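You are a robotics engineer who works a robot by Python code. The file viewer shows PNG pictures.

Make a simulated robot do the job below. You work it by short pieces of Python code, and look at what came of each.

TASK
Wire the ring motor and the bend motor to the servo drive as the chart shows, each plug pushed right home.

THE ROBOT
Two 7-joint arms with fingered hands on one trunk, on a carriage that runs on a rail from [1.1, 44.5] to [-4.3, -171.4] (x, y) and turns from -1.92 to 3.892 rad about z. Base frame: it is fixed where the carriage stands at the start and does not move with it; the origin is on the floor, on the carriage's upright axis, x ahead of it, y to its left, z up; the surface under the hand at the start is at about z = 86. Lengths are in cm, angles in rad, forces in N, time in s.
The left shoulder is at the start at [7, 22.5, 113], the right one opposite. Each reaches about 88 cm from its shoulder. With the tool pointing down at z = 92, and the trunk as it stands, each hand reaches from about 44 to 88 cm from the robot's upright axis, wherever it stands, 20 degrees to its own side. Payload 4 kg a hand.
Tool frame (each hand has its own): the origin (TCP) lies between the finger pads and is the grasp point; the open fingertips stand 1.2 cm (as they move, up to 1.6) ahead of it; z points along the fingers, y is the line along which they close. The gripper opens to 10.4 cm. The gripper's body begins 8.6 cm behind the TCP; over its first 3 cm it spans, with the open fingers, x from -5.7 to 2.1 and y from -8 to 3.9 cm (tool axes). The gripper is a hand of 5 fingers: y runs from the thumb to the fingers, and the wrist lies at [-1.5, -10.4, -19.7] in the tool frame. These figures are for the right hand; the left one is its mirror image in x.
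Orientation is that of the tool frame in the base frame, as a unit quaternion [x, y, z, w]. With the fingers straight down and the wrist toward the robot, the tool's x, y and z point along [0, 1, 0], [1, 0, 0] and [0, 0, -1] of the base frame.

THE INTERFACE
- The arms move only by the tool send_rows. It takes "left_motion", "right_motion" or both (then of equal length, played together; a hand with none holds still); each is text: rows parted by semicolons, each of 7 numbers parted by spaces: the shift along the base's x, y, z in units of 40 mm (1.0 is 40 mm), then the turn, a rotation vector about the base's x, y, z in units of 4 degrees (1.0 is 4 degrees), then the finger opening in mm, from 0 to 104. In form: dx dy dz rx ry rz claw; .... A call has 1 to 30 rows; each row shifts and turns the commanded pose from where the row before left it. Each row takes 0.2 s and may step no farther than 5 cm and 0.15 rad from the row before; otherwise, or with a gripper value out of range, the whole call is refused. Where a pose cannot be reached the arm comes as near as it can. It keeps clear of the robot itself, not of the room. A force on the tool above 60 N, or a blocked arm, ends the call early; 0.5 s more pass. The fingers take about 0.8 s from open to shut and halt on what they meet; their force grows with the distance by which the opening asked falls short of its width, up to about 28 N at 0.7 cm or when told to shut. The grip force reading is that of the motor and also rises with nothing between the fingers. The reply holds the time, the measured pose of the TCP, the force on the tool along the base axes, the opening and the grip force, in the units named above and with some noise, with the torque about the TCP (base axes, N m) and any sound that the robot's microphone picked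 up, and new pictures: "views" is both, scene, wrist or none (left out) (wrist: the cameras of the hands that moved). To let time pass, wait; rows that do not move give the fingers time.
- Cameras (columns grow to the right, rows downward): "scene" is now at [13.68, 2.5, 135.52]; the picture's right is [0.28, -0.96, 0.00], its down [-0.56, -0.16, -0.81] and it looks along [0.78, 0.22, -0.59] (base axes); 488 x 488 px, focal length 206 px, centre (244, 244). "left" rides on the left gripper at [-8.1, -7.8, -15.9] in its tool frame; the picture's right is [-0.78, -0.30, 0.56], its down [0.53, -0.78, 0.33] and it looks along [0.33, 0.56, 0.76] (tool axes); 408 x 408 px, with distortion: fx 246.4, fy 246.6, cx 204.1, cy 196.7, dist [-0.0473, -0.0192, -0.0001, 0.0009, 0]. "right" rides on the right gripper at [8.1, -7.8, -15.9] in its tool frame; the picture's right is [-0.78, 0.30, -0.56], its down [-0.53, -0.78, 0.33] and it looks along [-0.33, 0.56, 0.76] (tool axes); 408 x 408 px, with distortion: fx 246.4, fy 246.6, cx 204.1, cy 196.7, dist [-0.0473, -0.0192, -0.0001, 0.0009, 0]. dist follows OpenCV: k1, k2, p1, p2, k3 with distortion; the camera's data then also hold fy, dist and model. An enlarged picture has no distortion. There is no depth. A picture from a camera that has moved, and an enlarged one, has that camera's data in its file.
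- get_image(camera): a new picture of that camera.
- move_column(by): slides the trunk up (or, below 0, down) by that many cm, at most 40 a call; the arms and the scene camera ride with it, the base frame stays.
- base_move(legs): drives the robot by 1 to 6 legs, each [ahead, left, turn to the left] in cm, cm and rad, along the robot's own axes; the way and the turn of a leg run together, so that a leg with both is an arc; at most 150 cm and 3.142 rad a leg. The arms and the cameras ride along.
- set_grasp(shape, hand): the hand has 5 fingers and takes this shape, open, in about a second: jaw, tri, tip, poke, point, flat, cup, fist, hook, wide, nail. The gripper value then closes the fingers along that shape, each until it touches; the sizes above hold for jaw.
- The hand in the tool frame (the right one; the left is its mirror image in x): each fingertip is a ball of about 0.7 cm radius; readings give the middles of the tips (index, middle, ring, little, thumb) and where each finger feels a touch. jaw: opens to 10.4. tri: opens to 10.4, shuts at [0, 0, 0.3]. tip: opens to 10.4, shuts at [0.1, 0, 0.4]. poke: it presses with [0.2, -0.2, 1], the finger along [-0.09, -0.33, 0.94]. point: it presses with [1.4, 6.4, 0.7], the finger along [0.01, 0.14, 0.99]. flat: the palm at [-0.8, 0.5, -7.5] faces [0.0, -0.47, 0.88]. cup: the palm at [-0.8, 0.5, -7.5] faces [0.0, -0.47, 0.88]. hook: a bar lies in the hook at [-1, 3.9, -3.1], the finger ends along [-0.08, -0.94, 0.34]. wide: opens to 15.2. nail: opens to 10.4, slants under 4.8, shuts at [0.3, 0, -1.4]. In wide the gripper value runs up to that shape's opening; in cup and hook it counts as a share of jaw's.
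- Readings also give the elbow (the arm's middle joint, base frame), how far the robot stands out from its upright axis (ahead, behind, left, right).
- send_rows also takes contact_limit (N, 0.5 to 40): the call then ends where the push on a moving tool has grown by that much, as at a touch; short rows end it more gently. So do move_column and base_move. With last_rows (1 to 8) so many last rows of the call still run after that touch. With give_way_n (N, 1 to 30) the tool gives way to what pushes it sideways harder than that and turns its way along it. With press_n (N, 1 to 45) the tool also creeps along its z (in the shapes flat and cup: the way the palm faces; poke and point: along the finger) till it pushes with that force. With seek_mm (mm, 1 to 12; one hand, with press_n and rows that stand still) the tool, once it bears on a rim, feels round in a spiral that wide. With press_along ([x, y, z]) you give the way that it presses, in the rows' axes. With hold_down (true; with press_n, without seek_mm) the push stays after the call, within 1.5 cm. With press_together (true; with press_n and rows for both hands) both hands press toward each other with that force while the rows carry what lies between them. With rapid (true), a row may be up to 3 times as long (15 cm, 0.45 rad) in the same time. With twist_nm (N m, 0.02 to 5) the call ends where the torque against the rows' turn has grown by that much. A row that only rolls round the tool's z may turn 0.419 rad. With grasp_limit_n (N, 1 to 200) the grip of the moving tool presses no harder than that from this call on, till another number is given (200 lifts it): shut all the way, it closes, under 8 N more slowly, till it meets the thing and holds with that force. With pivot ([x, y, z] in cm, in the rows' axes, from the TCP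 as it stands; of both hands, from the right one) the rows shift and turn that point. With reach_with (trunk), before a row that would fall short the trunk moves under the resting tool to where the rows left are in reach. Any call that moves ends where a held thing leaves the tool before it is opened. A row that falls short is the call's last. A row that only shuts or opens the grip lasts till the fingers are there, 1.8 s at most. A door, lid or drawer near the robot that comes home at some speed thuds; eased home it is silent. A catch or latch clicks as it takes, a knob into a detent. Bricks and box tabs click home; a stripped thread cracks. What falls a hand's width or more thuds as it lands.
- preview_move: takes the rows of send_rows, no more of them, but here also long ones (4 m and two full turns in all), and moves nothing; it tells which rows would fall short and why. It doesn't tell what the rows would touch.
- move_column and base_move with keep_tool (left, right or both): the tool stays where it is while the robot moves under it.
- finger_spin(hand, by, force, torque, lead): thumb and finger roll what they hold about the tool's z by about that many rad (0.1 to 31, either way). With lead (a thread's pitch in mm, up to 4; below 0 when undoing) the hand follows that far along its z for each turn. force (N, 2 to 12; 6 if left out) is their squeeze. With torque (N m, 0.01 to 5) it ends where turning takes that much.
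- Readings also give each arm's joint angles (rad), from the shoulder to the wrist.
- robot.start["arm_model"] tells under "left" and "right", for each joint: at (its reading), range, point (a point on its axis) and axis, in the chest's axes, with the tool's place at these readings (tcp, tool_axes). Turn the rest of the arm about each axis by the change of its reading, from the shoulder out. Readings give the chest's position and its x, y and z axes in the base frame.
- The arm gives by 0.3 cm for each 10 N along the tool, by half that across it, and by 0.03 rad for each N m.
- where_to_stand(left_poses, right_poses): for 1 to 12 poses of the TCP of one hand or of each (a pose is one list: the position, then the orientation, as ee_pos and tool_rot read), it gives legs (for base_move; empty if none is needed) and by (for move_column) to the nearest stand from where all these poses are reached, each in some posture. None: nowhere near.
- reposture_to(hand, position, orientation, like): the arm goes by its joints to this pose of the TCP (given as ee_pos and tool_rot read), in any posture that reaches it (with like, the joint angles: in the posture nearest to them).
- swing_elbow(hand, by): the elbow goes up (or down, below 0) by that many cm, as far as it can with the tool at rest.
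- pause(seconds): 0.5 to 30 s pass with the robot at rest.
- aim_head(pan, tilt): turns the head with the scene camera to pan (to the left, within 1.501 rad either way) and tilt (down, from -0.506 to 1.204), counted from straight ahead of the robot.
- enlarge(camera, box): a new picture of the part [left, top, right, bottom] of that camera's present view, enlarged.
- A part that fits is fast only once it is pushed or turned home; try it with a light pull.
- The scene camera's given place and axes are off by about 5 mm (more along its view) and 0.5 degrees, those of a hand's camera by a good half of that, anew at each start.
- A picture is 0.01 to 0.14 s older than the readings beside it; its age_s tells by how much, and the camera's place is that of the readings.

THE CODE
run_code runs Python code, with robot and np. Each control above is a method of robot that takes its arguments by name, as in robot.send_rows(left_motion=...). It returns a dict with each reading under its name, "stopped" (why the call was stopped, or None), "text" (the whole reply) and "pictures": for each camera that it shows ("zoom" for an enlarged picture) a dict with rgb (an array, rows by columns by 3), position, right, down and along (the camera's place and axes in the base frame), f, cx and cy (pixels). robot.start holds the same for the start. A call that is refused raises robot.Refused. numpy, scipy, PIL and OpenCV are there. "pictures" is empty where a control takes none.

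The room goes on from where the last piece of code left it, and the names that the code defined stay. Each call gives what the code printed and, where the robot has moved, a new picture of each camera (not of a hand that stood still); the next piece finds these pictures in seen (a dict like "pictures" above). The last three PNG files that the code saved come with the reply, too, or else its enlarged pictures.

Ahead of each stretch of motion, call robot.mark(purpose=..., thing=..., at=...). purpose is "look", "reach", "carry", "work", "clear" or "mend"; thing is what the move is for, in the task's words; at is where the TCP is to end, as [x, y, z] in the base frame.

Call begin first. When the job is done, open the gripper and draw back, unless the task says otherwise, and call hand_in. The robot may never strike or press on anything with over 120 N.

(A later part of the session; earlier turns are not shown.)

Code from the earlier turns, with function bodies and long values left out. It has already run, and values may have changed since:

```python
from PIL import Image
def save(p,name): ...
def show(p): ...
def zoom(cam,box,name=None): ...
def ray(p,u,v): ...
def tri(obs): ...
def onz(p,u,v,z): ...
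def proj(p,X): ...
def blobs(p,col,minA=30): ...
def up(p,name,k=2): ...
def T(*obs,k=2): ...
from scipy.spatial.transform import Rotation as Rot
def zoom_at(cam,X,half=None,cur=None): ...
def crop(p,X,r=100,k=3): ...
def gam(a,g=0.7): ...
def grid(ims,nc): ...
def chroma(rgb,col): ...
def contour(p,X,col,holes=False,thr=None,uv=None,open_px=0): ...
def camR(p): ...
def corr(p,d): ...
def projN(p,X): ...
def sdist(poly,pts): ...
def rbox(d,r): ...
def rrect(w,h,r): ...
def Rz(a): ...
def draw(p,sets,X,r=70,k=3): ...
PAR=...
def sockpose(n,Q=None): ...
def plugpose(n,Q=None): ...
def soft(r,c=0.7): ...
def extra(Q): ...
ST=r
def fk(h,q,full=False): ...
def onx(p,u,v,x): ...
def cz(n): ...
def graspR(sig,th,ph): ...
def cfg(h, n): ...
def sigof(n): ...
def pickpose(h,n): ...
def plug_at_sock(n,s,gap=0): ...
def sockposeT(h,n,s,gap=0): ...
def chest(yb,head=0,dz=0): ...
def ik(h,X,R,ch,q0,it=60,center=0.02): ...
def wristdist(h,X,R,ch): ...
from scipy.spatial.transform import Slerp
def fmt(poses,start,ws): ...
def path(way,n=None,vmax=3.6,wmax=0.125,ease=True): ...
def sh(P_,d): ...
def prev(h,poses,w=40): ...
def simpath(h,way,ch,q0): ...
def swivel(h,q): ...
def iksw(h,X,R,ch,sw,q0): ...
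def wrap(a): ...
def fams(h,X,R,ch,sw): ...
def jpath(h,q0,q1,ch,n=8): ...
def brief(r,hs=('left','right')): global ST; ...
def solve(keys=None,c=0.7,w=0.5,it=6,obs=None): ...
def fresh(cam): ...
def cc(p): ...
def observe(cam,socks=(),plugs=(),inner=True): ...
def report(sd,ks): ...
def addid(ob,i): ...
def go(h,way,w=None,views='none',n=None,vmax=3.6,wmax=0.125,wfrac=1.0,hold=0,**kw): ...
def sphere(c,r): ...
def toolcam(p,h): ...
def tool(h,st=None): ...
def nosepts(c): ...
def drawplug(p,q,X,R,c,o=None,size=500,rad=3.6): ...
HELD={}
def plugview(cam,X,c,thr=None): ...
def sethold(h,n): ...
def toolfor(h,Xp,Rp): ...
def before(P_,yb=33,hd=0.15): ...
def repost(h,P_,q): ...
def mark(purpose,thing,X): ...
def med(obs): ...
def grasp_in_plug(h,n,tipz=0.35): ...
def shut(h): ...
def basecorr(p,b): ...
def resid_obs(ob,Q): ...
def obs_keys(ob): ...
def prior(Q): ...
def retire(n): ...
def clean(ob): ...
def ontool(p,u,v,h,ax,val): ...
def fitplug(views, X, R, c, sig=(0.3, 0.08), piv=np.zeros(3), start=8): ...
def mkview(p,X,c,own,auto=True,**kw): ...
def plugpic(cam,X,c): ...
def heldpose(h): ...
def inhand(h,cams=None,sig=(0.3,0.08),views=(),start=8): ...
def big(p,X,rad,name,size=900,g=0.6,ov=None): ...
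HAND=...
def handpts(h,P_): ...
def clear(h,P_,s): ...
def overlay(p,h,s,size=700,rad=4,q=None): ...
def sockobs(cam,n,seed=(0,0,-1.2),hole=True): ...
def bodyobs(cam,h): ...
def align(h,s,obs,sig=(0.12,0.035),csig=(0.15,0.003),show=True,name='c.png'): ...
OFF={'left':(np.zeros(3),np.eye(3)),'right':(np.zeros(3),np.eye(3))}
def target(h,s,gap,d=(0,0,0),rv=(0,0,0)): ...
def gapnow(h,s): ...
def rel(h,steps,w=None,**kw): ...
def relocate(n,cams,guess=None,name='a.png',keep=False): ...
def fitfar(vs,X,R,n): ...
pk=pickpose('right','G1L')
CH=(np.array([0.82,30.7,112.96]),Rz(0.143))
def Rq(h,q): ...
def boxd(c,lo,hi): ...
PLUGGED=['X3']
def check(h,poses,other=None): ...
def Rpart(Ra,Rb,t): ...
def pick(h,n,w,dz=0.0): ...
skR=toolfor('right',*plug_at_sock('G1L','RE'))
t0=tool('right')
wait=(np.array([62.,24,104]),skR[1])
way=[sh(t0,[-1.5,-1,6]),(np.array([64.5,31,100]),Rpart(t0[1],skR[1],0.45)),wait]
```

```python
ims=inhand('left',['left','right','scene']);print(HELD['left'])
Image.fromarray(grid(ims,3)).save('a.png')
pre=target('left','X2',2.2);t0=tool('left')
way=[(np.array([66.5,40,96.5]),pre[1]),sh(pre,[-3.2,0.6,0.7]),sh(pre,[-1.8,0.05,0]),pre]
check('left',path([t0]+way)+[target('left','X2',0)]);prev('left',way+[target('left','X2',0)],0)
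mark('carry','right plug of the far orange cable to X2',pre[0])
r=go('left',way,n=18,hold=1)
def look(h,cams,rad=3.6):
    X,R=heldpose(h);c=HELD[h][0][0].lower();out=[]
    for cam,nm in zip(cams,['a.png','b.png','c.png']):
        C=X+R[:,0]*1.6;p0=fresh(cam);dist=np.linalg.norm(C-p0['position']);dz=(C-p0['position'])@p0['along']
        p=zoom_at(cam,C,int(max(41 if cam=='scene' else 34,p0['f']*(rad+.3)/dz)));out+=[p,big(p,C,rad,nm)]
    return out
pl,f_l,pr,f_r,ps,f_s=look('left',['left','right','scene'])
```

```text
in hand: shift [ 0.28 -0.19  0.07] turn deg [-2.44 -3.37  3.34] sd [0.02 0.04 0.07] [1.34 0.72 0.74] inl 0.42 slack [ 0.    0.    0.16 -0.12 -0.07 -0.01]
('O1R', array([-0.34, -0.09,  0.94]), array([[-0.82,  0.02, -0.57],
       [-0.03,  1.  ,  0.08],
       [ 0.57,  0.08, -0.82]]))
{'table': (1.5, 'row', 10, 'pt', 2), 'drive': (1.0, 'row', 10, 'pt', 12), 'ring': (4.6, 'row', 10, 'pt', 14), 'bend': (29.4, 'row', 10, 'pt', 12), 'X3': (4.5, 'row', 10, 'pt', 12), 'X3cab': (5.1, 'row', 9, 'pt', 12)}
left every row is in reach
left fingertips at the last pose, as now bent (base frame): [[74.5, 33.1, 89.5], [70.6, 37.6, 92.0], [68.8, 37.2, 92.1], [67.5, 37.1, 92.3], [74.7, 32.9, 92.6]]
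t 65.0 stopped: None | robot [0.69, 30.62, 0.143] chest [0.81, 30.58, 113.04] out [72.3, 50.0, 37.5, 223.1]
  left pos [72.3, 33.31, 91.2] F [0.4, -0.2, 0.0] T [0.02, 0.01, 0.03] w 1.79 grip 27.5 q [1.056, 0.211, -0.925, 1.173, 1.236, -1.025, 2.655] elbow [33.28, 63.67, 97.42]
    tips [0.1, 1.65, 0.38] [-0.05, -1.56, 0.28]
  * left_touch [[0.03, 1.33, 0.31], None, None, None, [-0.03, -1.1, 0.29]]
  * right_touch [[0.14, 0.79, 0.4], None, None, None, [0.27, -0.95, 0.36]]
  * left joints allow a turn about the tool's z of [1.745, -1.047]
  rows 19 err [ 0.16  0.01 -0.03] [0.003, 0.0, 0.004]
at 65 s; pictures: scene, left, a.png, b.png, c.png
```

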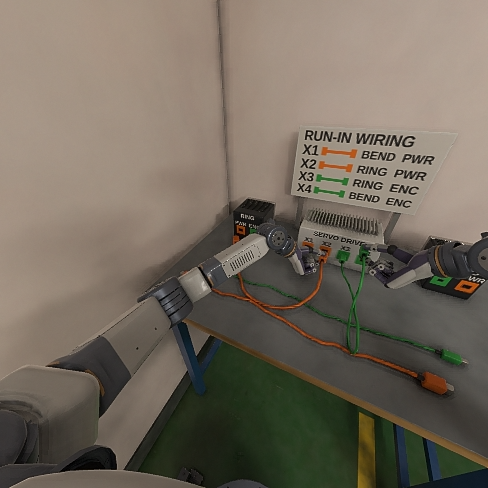

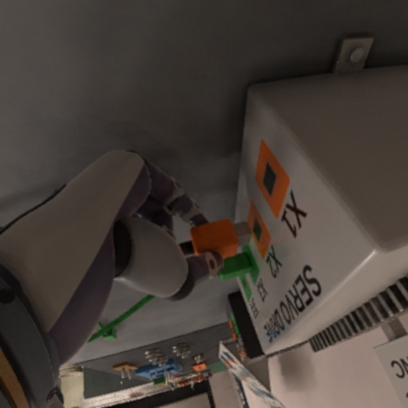

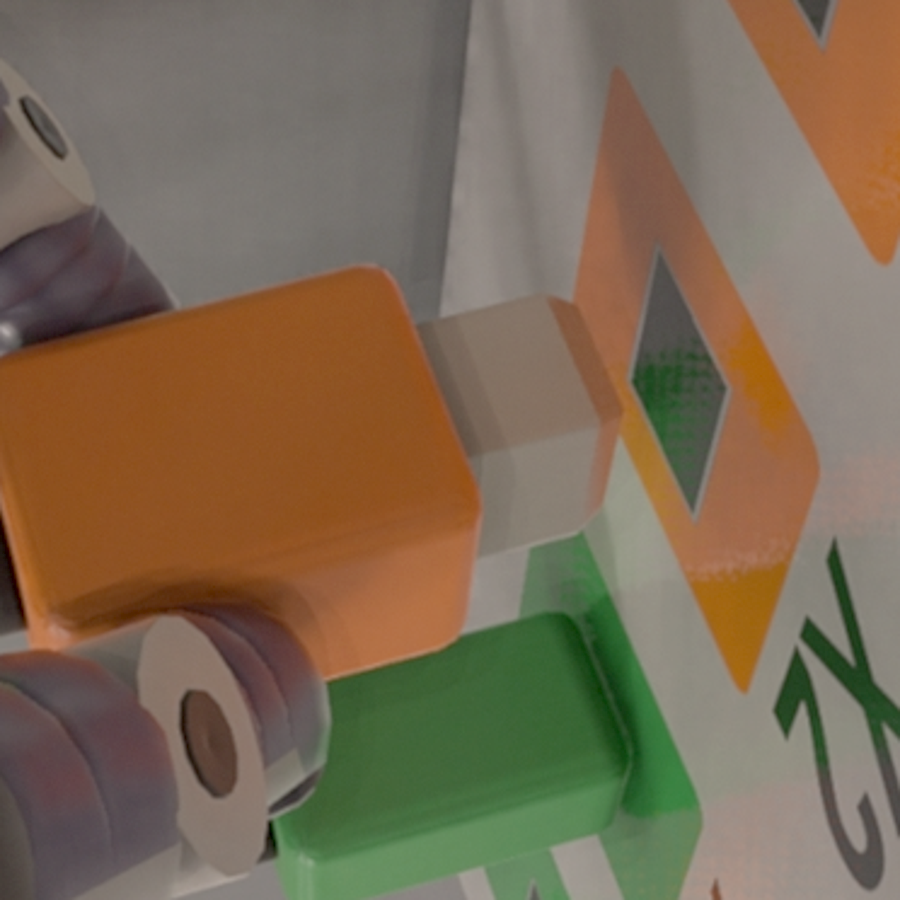

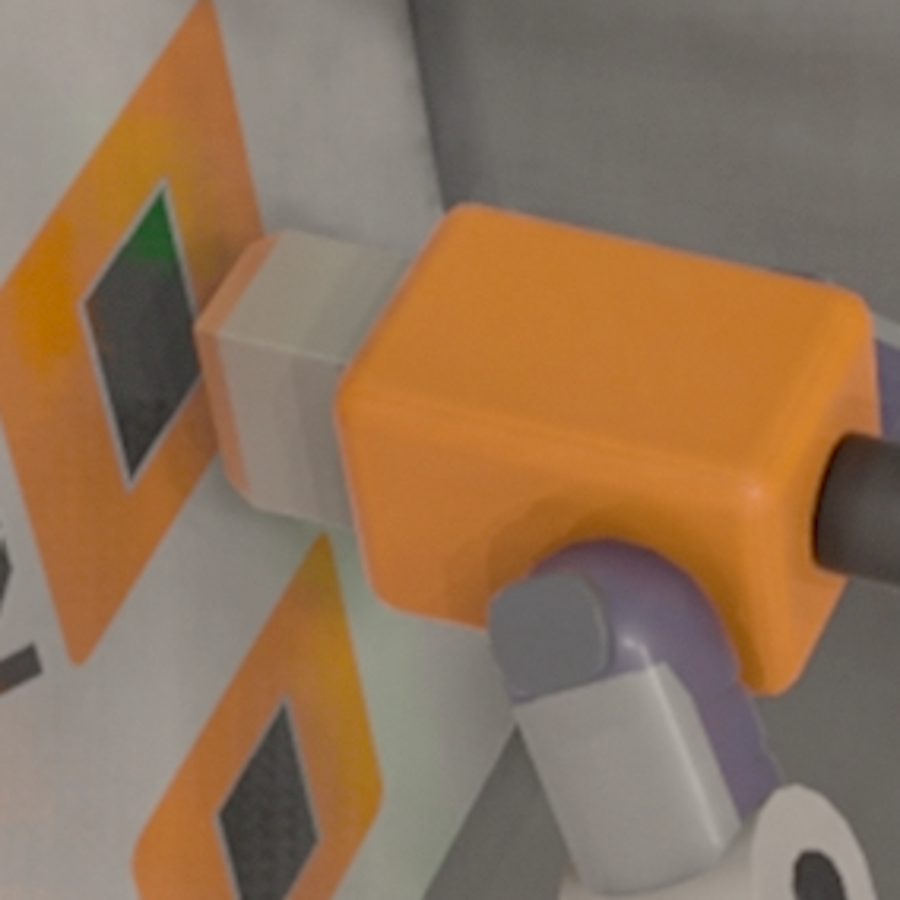

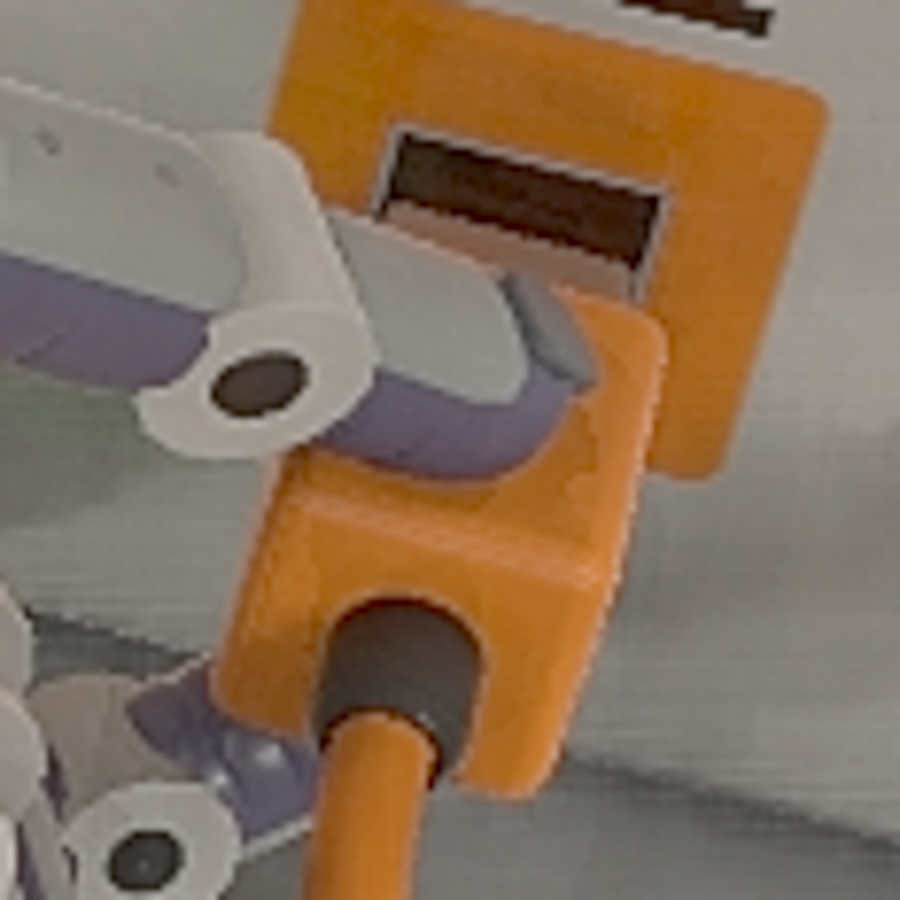

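```python
obs=[(pl,'body',None,f_l([(5,355),(100,329),(200,302),(300,277),(360,265),(390,275),(415,330),(450,420),(478,490),(478,540),(467,610),(458,640),(400,661),(340,677),(28,640)]),True),
(pl,'nose',None,f_l([(425,322),(490,307),(540,295),(572,301),(597,355),(621,410),(612,460),(601,505),(583,530),(530,545),(485,556)]),True),
(pl,'hole','X2',f_l([(658,240),(643,310),(628,382),(661,452),(695,521),(713,455),(730,388),(695,315)]),True),
(pl,'sq','X2',f_l([(618,68),(597,180),(577,290),(680,565),(744,692),(783,575),(820,465),(770,355),(690,205)]),True),
(pr,'body',None,f_r([(465,203),(560,224),(700,256),(830,287),(865,302),(877,380),(840,590),(800,665),(775,695),(480,627),(400,611),(375,590),(350,490),(334,400),(380,305),(435,228)]),True),
(pr,'nose',None,f_r([(405,257),(340,242),(285,230),(255,240),(225,285),(195,325),(210,400),(228,475),(250,505),(300,517),(345,527)]),True),
(pr,'hole','X2',f_r([(164,177),(122,240),(80,305),(103,398),(128,492),(165,435),(182,255)]),True),
(pr,'sq','X2',f_r([(160,50),(80,175),(5,285),(20,480),(50,590),(78,667),(140,575),(210,465),(235,95),(258,210)]),True),
(ps,'body',None,f_s([(275,460),(245,570),(214,680),(228,712),(290,735),(480,792),(525,798),(550,775),(585,680),(620,560),(645,450),(666,345),(650,317),(580,291)]),True),
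(ps,'nose',None,f_s([(395,203),(500,232),(625,267)]),True),
(ps,'hole','X2',f_s([(395,124),(530,157),(672,192),(655,255),(382,170)]),True),
(ps,'sq','X2',f_s([(500,8),(700,60),(810,90),(828,115),(780,280),(725,460),(700,480),(660,473),(290,40),(272,115)]),True)]
H0=HELD['left'];align('left','X2',obs[:4],show=False);HELD['left']=H0
align('left','X2',obs)
t=tool('left');g=target('left','X2',2.2);print(g[0]-t[0],np.rad2deg(Rot.from_matrix(g[1]@t[1].T).as_rotvec()))
fresh('scene');up(zoom('scene',[200,190,420,410]),'b.png')
```

```text
nose tip in socket frame [-0.94  0.48  0.25] +- [0.04 0.12 0.07] turn(deg, socket axes) [ 3.38 -1.19  3.51]
 in-hand change [-0.05 -0.06  0.11] [ 3.21 -3.27 -1.29] {'left': [0.001, 0.01, -0.212, -0.0, -0.001, -0.001]}
 hand offset (apparent - true) [ 0.04 -0.15 -0.14]
 nose tip in socket frame [-0.81  0.01  0.03] +- [0.01 0.02 0.02] turn(deg, socket axes) [ 2.14 -0.42  0.5 ]
 in-hand change [-0.02 -0.    0.03] [ 1.96 -0.43 -0.54] {'left': [0.117, 0.036, 0.026, -0.001, -0.003, 0.001], 'right': [-0.037, 0.031, 0.104, -0.002, 0.003, -0.0], 'scene': [-0.088, -0.031, 0.017, 0.0, 0.001, 0.002]}
 hand offset (apparent - true) [-0.04  0.06 -0.03]
[-0.18  0.02 -0.03] [-2.13  0.47 -0.51]
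at 65 s; pictures: c.png, b.png
```

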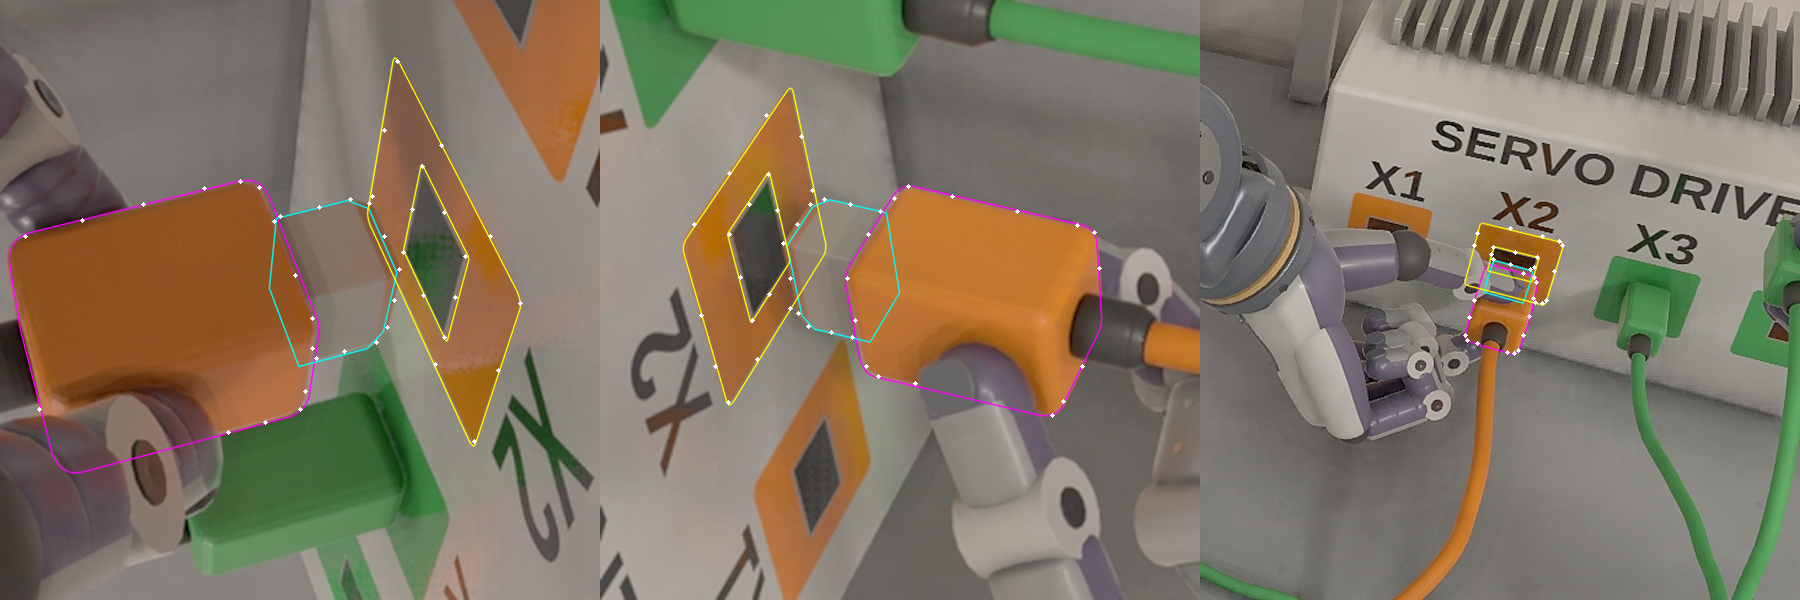

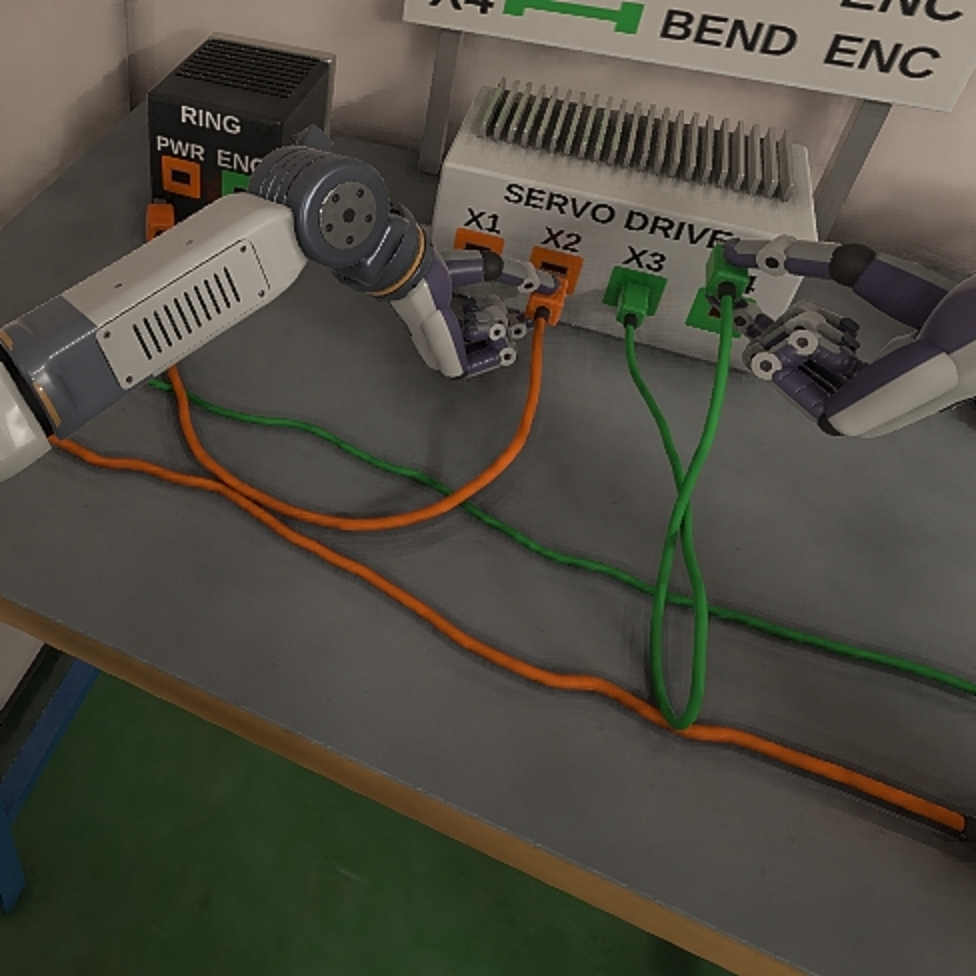

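```python
mark('work','push the orange plug into X2',target('left','X2',0)[0])
r=go('left',[target('left','X2',1.6),target('left','X2',0.35)],n=7,contact_limit=8,hold=2)
gapnow('left','X2')
pl,f_l,pr,f_r,ps,f_s=look('left',['left','right','scene'])
```

```text
t 67.0 stopped: None | robot [0.69, 30.62, 0.143] chest [0.8, 30.7, 113.01] out [73.7, 50.0, 37.5, 223.1]
  left pos [73.75, 33.33, 91.07] F [-3.5, 0.6, -2.9] T [0.01, 0.06, 0.0] w 1.82 grip 28.4 q [1.073, 0.166, -0.892, 1.051, 1.302, -1.023, 2.546] elbow [33.84, 62.23, 98.22]
    tips [0.1, 1.65, 0.38] [0.27, -1.6, 0.28]
  * left_mean force [-3.92, 1.07, -1.81]
  * left_touch [[0.01, 1.29, 0.35], None, None, None, [0.11, -1.04, 0.29]]
  * right_mean force [-0.06, 0.15, -0.31]
  * right_touch [[0.13, 0.83, 0.4], None, None, None, [0.21, -1.01, 0.44]]
  * left joints allow a turn about the tool's z of [2.094, -0.698]
  rows 9 err [-0.16 -0.02 -0.05] [0.001, 0.002, -0.008]
  nose tip (in, left, up) [ 0.69 -0.05 -0.05]
at 67 s; pictures: scene, left, a.png, b.png, c.png
```

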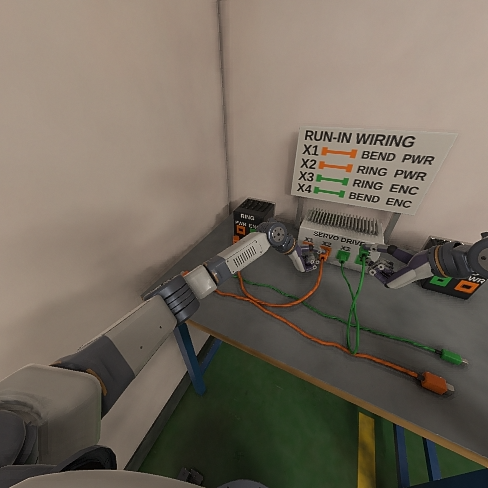

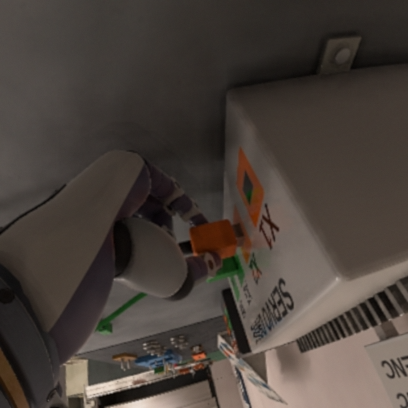

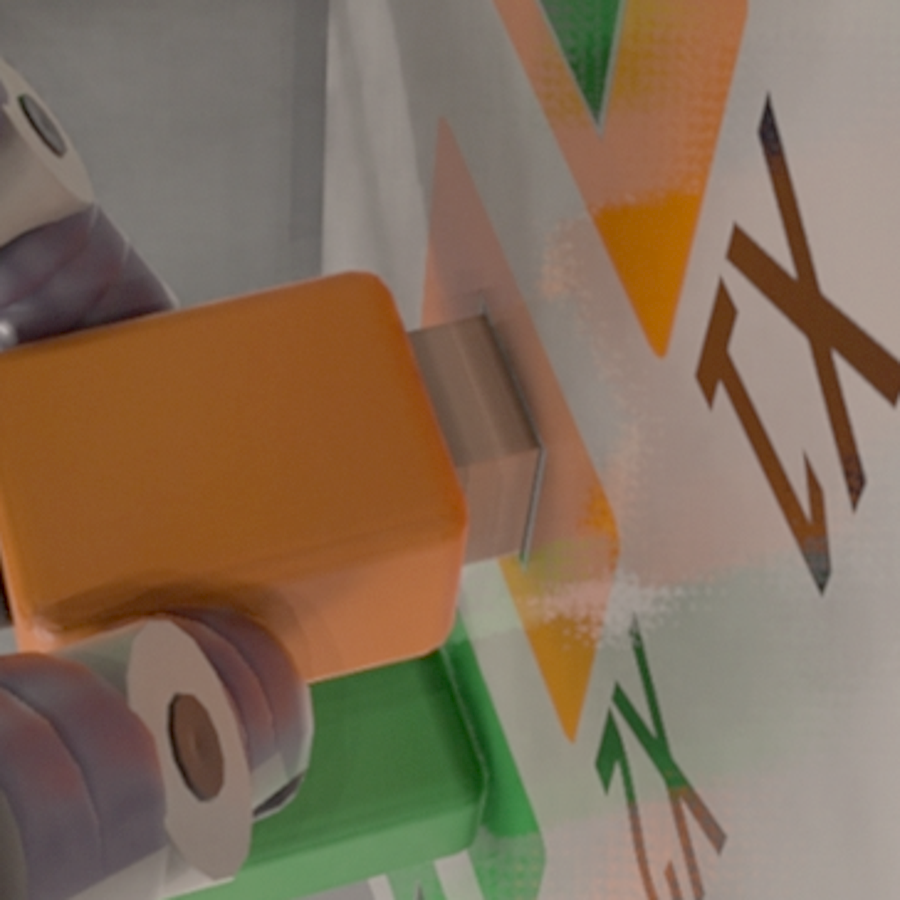

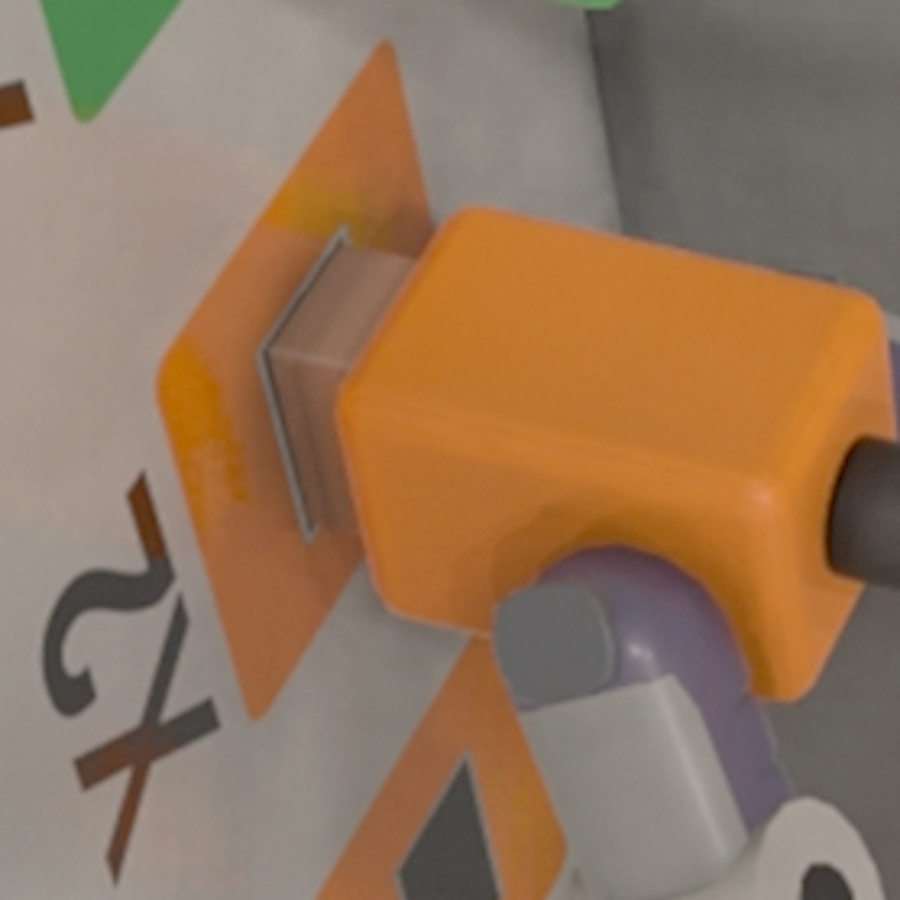

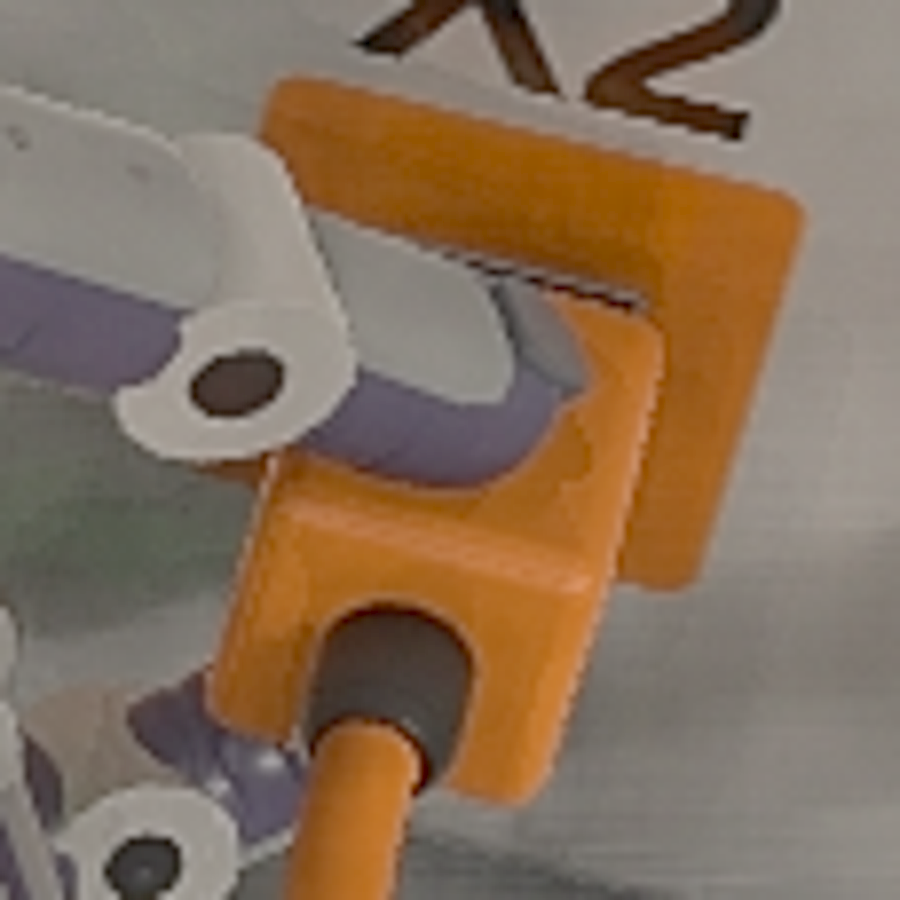

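```python
r=rel('left',[(0.25,0,-0.02)]*4+[(0.2,0,0)]*3+[(0,0,0)]*2,contact_limit=24)
gapnow('left','X2')
pl,f_l,pr,f_r=look('left',['left','right'])
```

```text
t 69.0 stopped: None | robot [0.69, 30.62, 0.143] chest [0.4, 30.73, 113.04] out [74.5, 50.0, 37.5, 223.1]
  left pos [74.66, 33.31, 91.15] F [-20.7, 2.8, -0.6] T [-0.11, 0.19, -0.07] w 1.83 grip 27.8 q [1.098, 0.129, -0.878, 0.956, 1.326, -1.03, 2.484] elbow [34.35, 61.33, 98.52]
    tips [0.1, 1.65, 0.38] [0.27, -1.49, 0.21]
  * left_mean force [-21.13, 3.39, -0.15]
  * left_touch [[-0.02, 1.41, 0.33], None, None, None, [0.3, -1.08, 0.16]]
  * right_mean force [-0.21, -0.1, -0.33]
  * right_touch [[0.1, 0.78, 0.4], None, None, None, [0.21, -0.98, 0.37]]
  * left joints allow a turn about the tool's z of [2.094, -0.524]
  * heard snap
  nose tip (in, left, up) [1.43 0.   0.05]
at 69 s; pictures: scene, left, a.png, b.png
```

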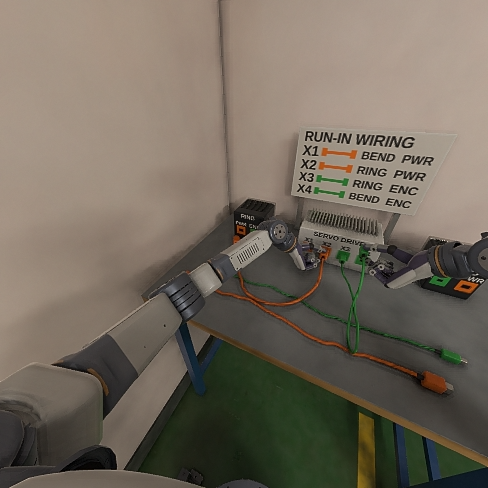

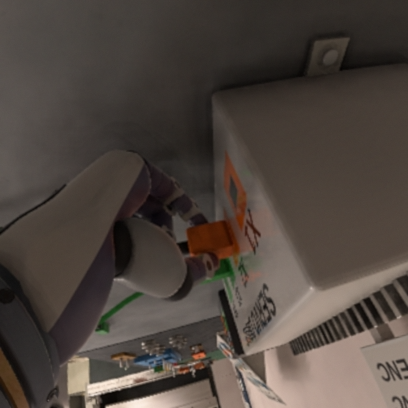

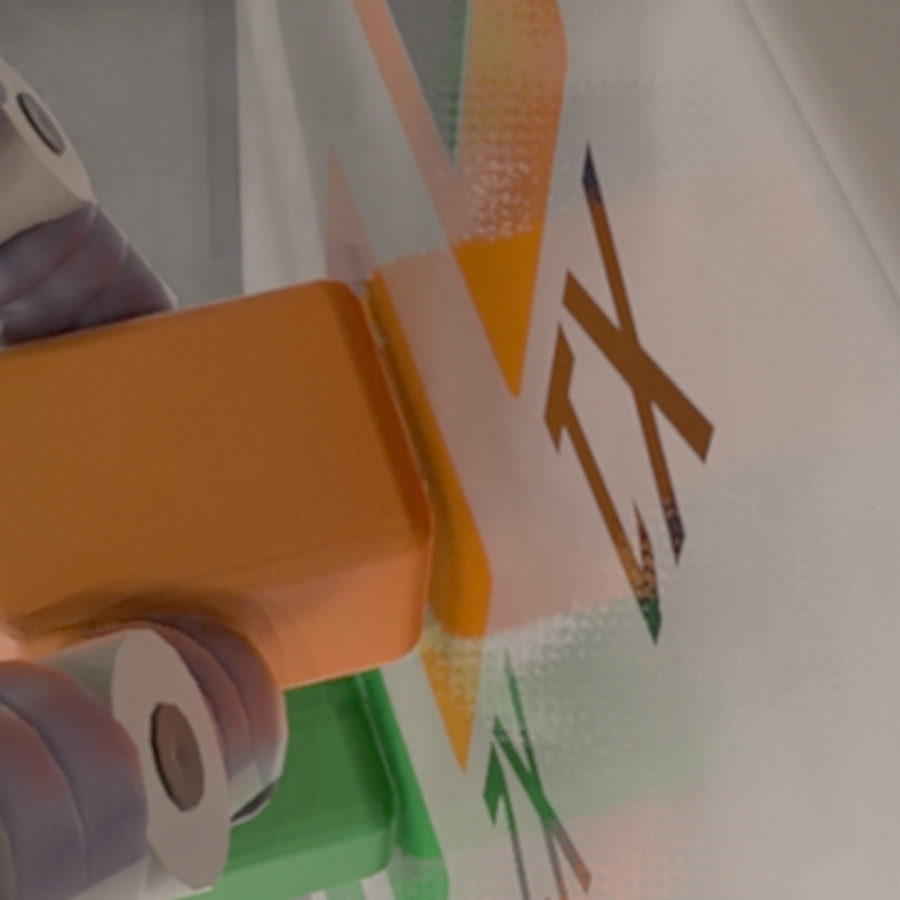

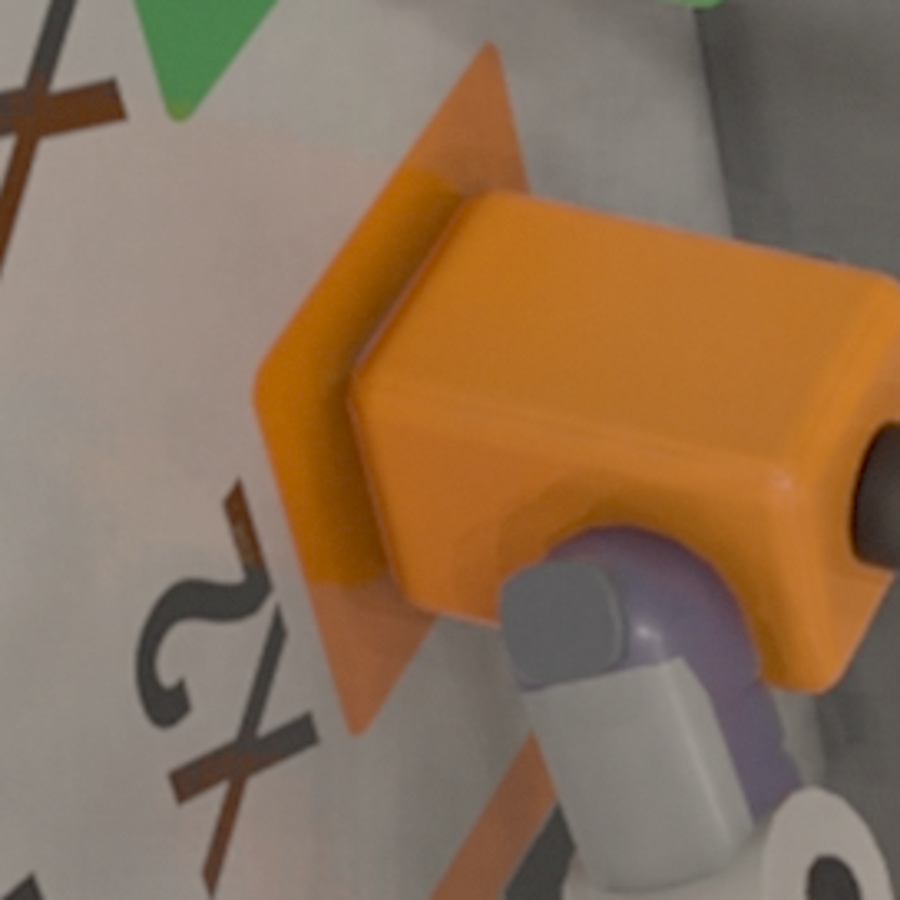

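```python
def pulltest(h,what,per=0.054,F=3.5):
    f=-ST[h+'_mean force'][0];d=(f+F)*per
    mark('work','light pull on '+what,tool(h)[0]-[0.3,0,0])
    r=rel(h,[(-d*k,0,0) for k in(0.3,0.3,0.25,0.15)]+[(0,0,0)]*3);return r
pulltest('left','the orange plug in X2');gapnow('left','X2')
pr,f_r=look('left',['right'])
fresh('scene');up(zoom('scene',[200,195,282,277]),'b.png')
up(fresh('right'),'c.png')
```

```text
t 70.4 stopped: None | robot [0.69, 30.62, 0.143] chest [0.86, 30.67, 113.01] out [74.3, 50.0, 37.5, 223.1]
  left pos [74.41, 33.2, 91.01] F [4.9, 0.5, -0.1] T [-0.03, 0.02, 0.0] w 1.81 grip 27.8 q [1.079, 0.152, -0.883, 1.023, 1.299, -1.019, 2.532] elbow [34.08, 62.11, 98.05]
    tips [0.1, 1.65, 0.38] [0.15, -1.57, 0.2]
  * left_mean force [4.38, 0.74, -0.62]
  * left_touch [[0.05, 1.33, 0.28], None, None, None, [0.05, -1.0, 0.34]]
  * right_mean force [0.37, 0.22, -0.21]
  * right_touch [[0.11, 0.82, 0.4], None, None, None, [0.1, -1.11, 0.4]]
  * left joints allow a turn about the tool's z of [2.094, -0.698]
  nose tip (in, left, up) [ 1.25 -0.04  0.05]
at 70 s; pictures: scene, right, left, a.png, b.png, c.png
```

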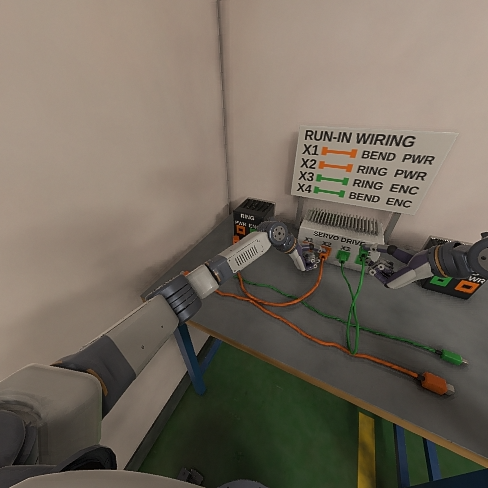

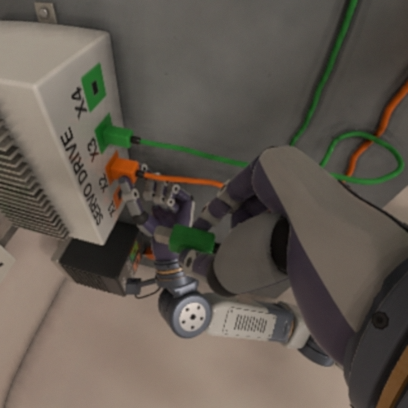

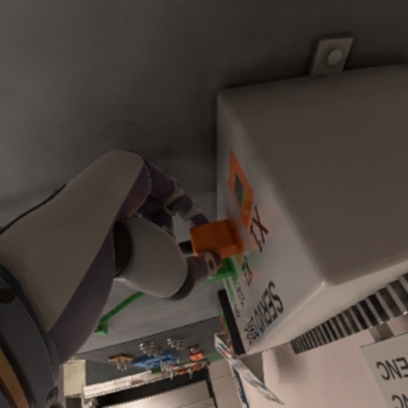

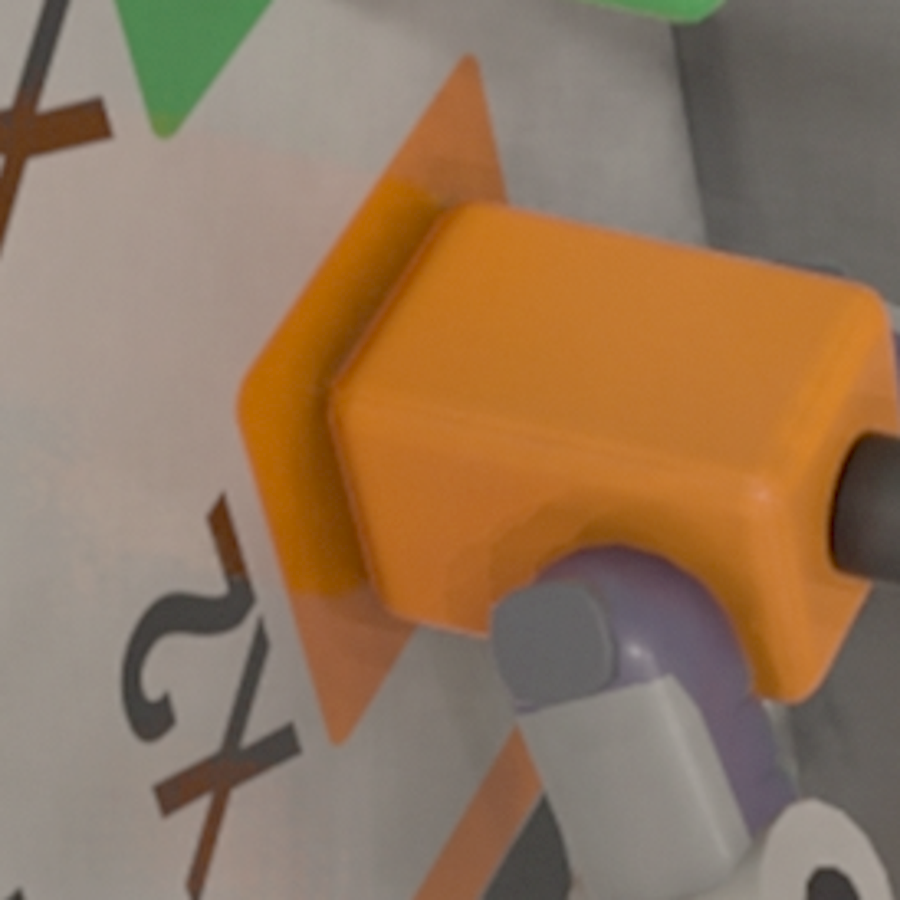

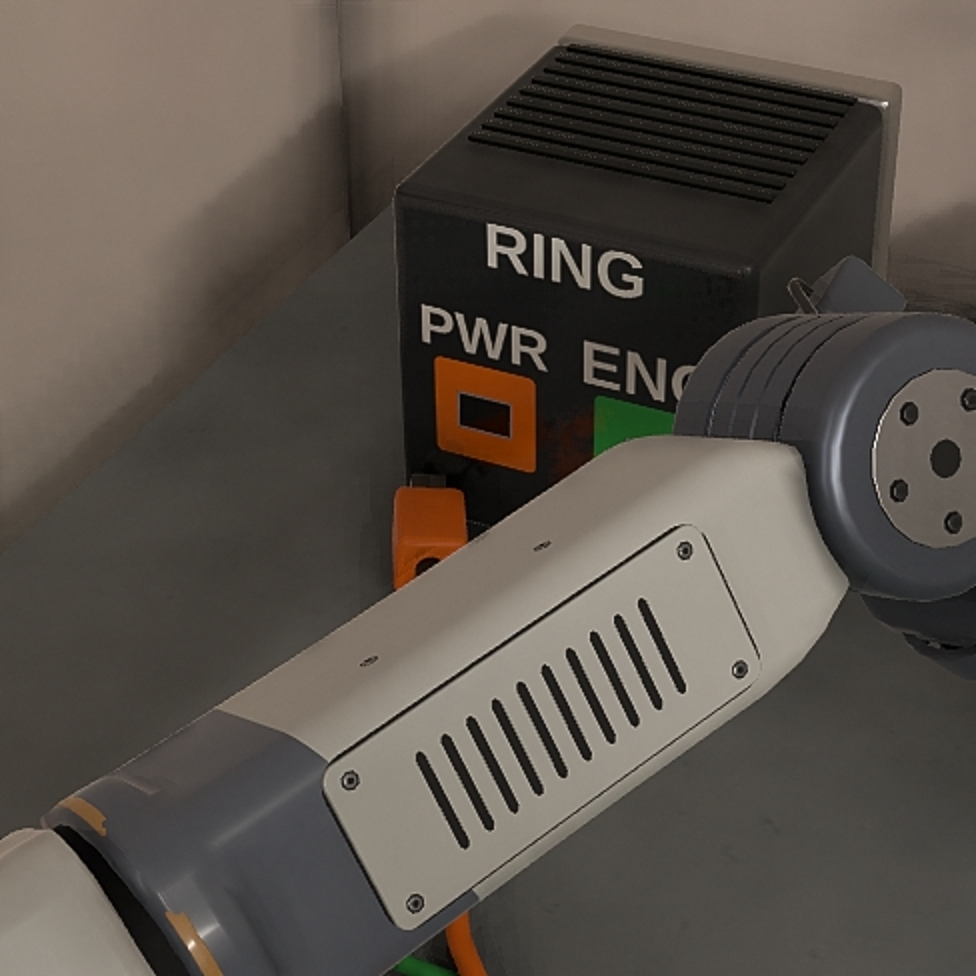

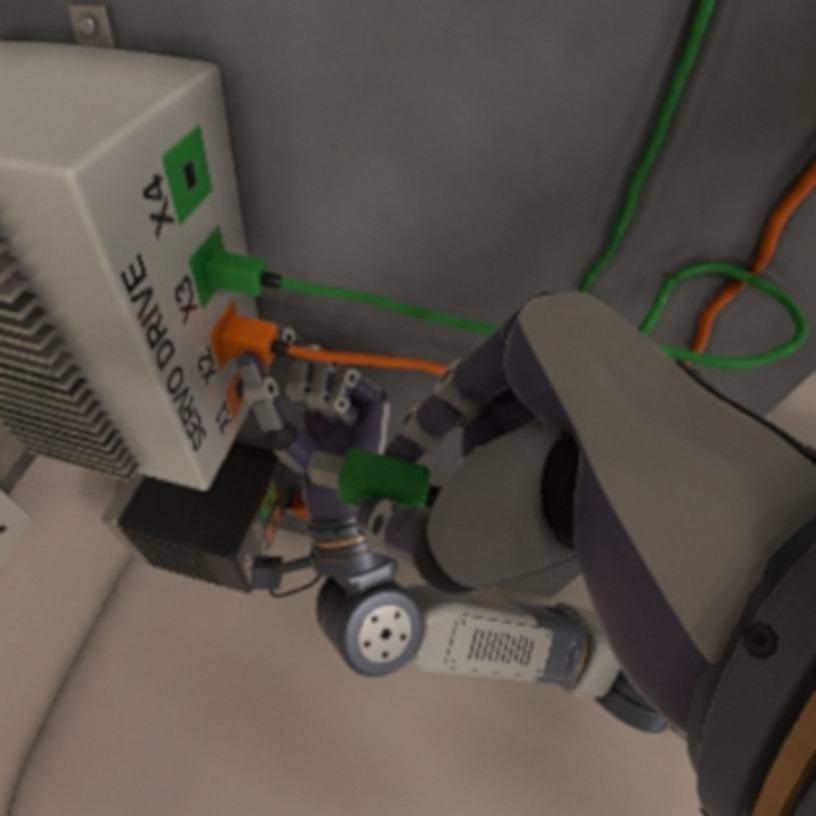

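```python
PLUGGED.append('X2')
ps=cc(dict(fresh('scene'),cam='scene'));c0=onz(ps,200+430*82/976,195+540*82/976,87.2);print(c0)
retire('O1L');PAR['O1L']=np.array([c0[0],c0[1],0.45])
X,R=plugpose('O1L');v=mkview(plugpic('scene',X,'o'),X,'o',False);v['slack']=0.05
(X2,R2),x,sd,inl,qs=fitplug([v],X,R,'o',sig=([3,3,0.02],[0.005,0.005,0.5]));PAR['O1L']=np.array([X2[0],X2[1],np.arctan2(R2[1,0],R2[0,0])]);print(PAR['O1L'],sd,inl)
Image.fromarray(drawplug(v['p'],qs[0],X2,R2,'o',v['o'])).save('a.png')
pk=pickpose('left','O1L');check('left',[pk]);print(pk[0],handpts('left',pk)[0][-1])
q0=np.array(ST['left_joint angles'])
for sw in (0.8,1.2,1.6): print(sw,fams('left',*pk,CH,sw)[1],fams('left',*sockposeT('left','O1L','RP'),CH,sw)[1])
q1=fams('left',*sh(pk,[-2,0,6]),CH,1.2)[1];R0=tool('left')[1]
for t in(0.25,0.5,0.75,1):
    Rm=Rq('left',q0+(q1-q0)*t);Rsl=Slerp([0,1],Rot.from_matrix([R0,pk[1]]))(t).as_matrix();print(t,Rm[:,2],Rm[:,1],np.rad2deg(Rot.from_matrix(Rm@Rsl.T).magnitude()))
print(np.rad2deg(Rot.from_matrix(pk[1]@R0.T).magnitude()))
```

```text
[74.95 66.59 87.2 ]
[75.13 66.64  0.39] [0.11 0.06 0.02 0.   0.   0.02 0.05 0.05] 0.5795454545454546
{'table': (0.2, 'row', 0, 'pt', 12), 'drive': (19.8, 'row', 0, 'pt', 3), 'ring': (1.4, 'row', 0, 'pt', 9), 'bend': (58.8, 'row', 0, 'pt', 3), 'X3': (33.8, 'row', 0, 'pt', 3), 'X3cab': (34.1, 'row', 0, 'pt', 3), 'X2': (27.6, 'row', 0, 'pt', 3), 'X2cab': (28.1, 'row', 0, 'pt', 3)}
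[74.49 66.43 87.52] [55.58 70.02 93.68]
0.8 [ 0.99  0.52 -0.62  0.99  1.43 -0.95 -1.63] [ 1.12  0.15 -0.84  0.94  0.07 -1.49 -1.93]
1.2 [ 1.16  0.64 -1.06  0.99  1.78 -0.75 -1.63] [ 1.27  0.24 -1.23  0.94  0.41 -1.44 -1.75]
1.6 [ 1.38  0.69 -1.56  0.99  2.24 -0.58 -1.77] [ 1.45  0.26 -1.63  0.94  0.73 -1.34 -1.59]
0.25 [ 0.11 -0.96 -0.25] [ 0.65  0.26 -0.71] 90.19283290129755
0.5 [-0.06 -0.72 -0.69] [ 1.    0.   -0.09] 179.59193748924235
0.75 [ 0.19 -0.26 -0.95] [ 0.78 -0.54  0.3 ] 89.60109206729537
1 [ 0.64  0.11 -0.76] [ 0.29 -0.95  0.11] 0.011109997667381612
143.90430200494595
at 70 s; pictures: a.png
```

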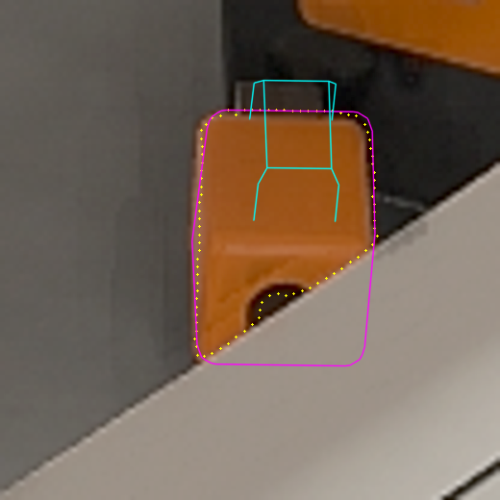

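```python
PAR['O1L']=np.array([74.85,66.55,0.48]);pk=pickpose('left','O1L')
q1=fams('left',*sh(pk,[-2,0,6]),CH,1.2)[1];t0=tool('left')
Rj=lambda t:Rq('left',q0+(q1-q0)*t)
way=[sh(t0,[-2.0,3.0,0.3]),(t0[0]+[-4.5,7,4],Rj(0.05)),(np.array([68.,47,99]),Rj(0.3)),(np.array([68.,54,99.5]),Rj(0.55)),(np.array([69.5,61,98]),Rj(0.8)),sh(pk,[-1.5,-0.6,6.5]),sh(pk,[-0.4,-0.2,3.6])]
ps_=path([t0]+way,wmax=0.135);print(len(ps_));check('left',ps_[2:])
prev('left',way+[pk],40)
q=q0
for P_ in ps_[3::4]:
    q,err,el=ik('left',*P_,CH,q,it=25,center=0.003);print(np.round(P_[0]),q,round(err,2),np.round(el))
```

```text
36
{'table': (2.0, 'row', 0, 'pt', 6), 'drive': (3.6, 'row', 0, 'pt', 12), 'ring': (2.1, 'row', 33, 'pt', 9), 'bend': (33.4, 'row', 0, 'pt', 12), 'X3': (8.5, 'row', 0, 'pt', 12), 'X3cab': (9.0, 'row', 0, 'pt', 12), 'X2': (2.5, 'row', 0, 'pt', 12), 'X2cab': (3.1, 'row', 0, 'pt', 0)}
left every row is in reach
left fingertips at the last pose, as now bent (base frame): [[74.9, 64.7, 87.6], [70.8, 65.7, 92.5], [71.5, 66.3, 94.1], [71.8, 66.8, 95.4], [73.7, 67.6, 87.4]]
[71. 39. 94.] [ 1.02  0.35 -0.84  1.29  1.32 -1.09  2.49] 0.0 [31. 68. 97.]
[69. 44. 98.] [ 1.06  0.48 -0.82  1.38  1.37 -1.12  2.03] 0.0 [30. 72. 99.]
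[68. 47. 99.] [ 1.1   0.54 -0.82  1.36  1.41 -1.1   1.49] 0.0 [ 29.  74. 101.]
[68. 51. 99.] [ 1.14  0.58 -0.82  1.32  1.43 -1.1   0.94] 0.0 [ 29.  75. 102.]
[68. 55. 99.] [ 1.16  0.62 -0.81  1.3   1.44 -1.08  0.4 ] 0.0 [ 28.  76. 103.]
[69. 59. 99.] [ 1.18  0.65 -0.81  1.29  1.43 -1.05 -0.13] 0.0 [ 28.  77. 103.]
[70. 62. 97.] [ 1.16  0.68 -0.82  1.29  1.42 -0.99 -0.66] 0.0 [ 27.  78. 103.]
[72. 65. 95.] [ 1.11  0.68 -0.83  1.25  1.4  -0.91 -1.14] 0.0 [ 27.  78. 102.]
[74. 66. 91.] [ 1.07  0.63 -0.81  1.15  1.42 -0.85 -1.35] 0.0 [ 27.  76. 101.]
at 70 s; pictures: scene
```

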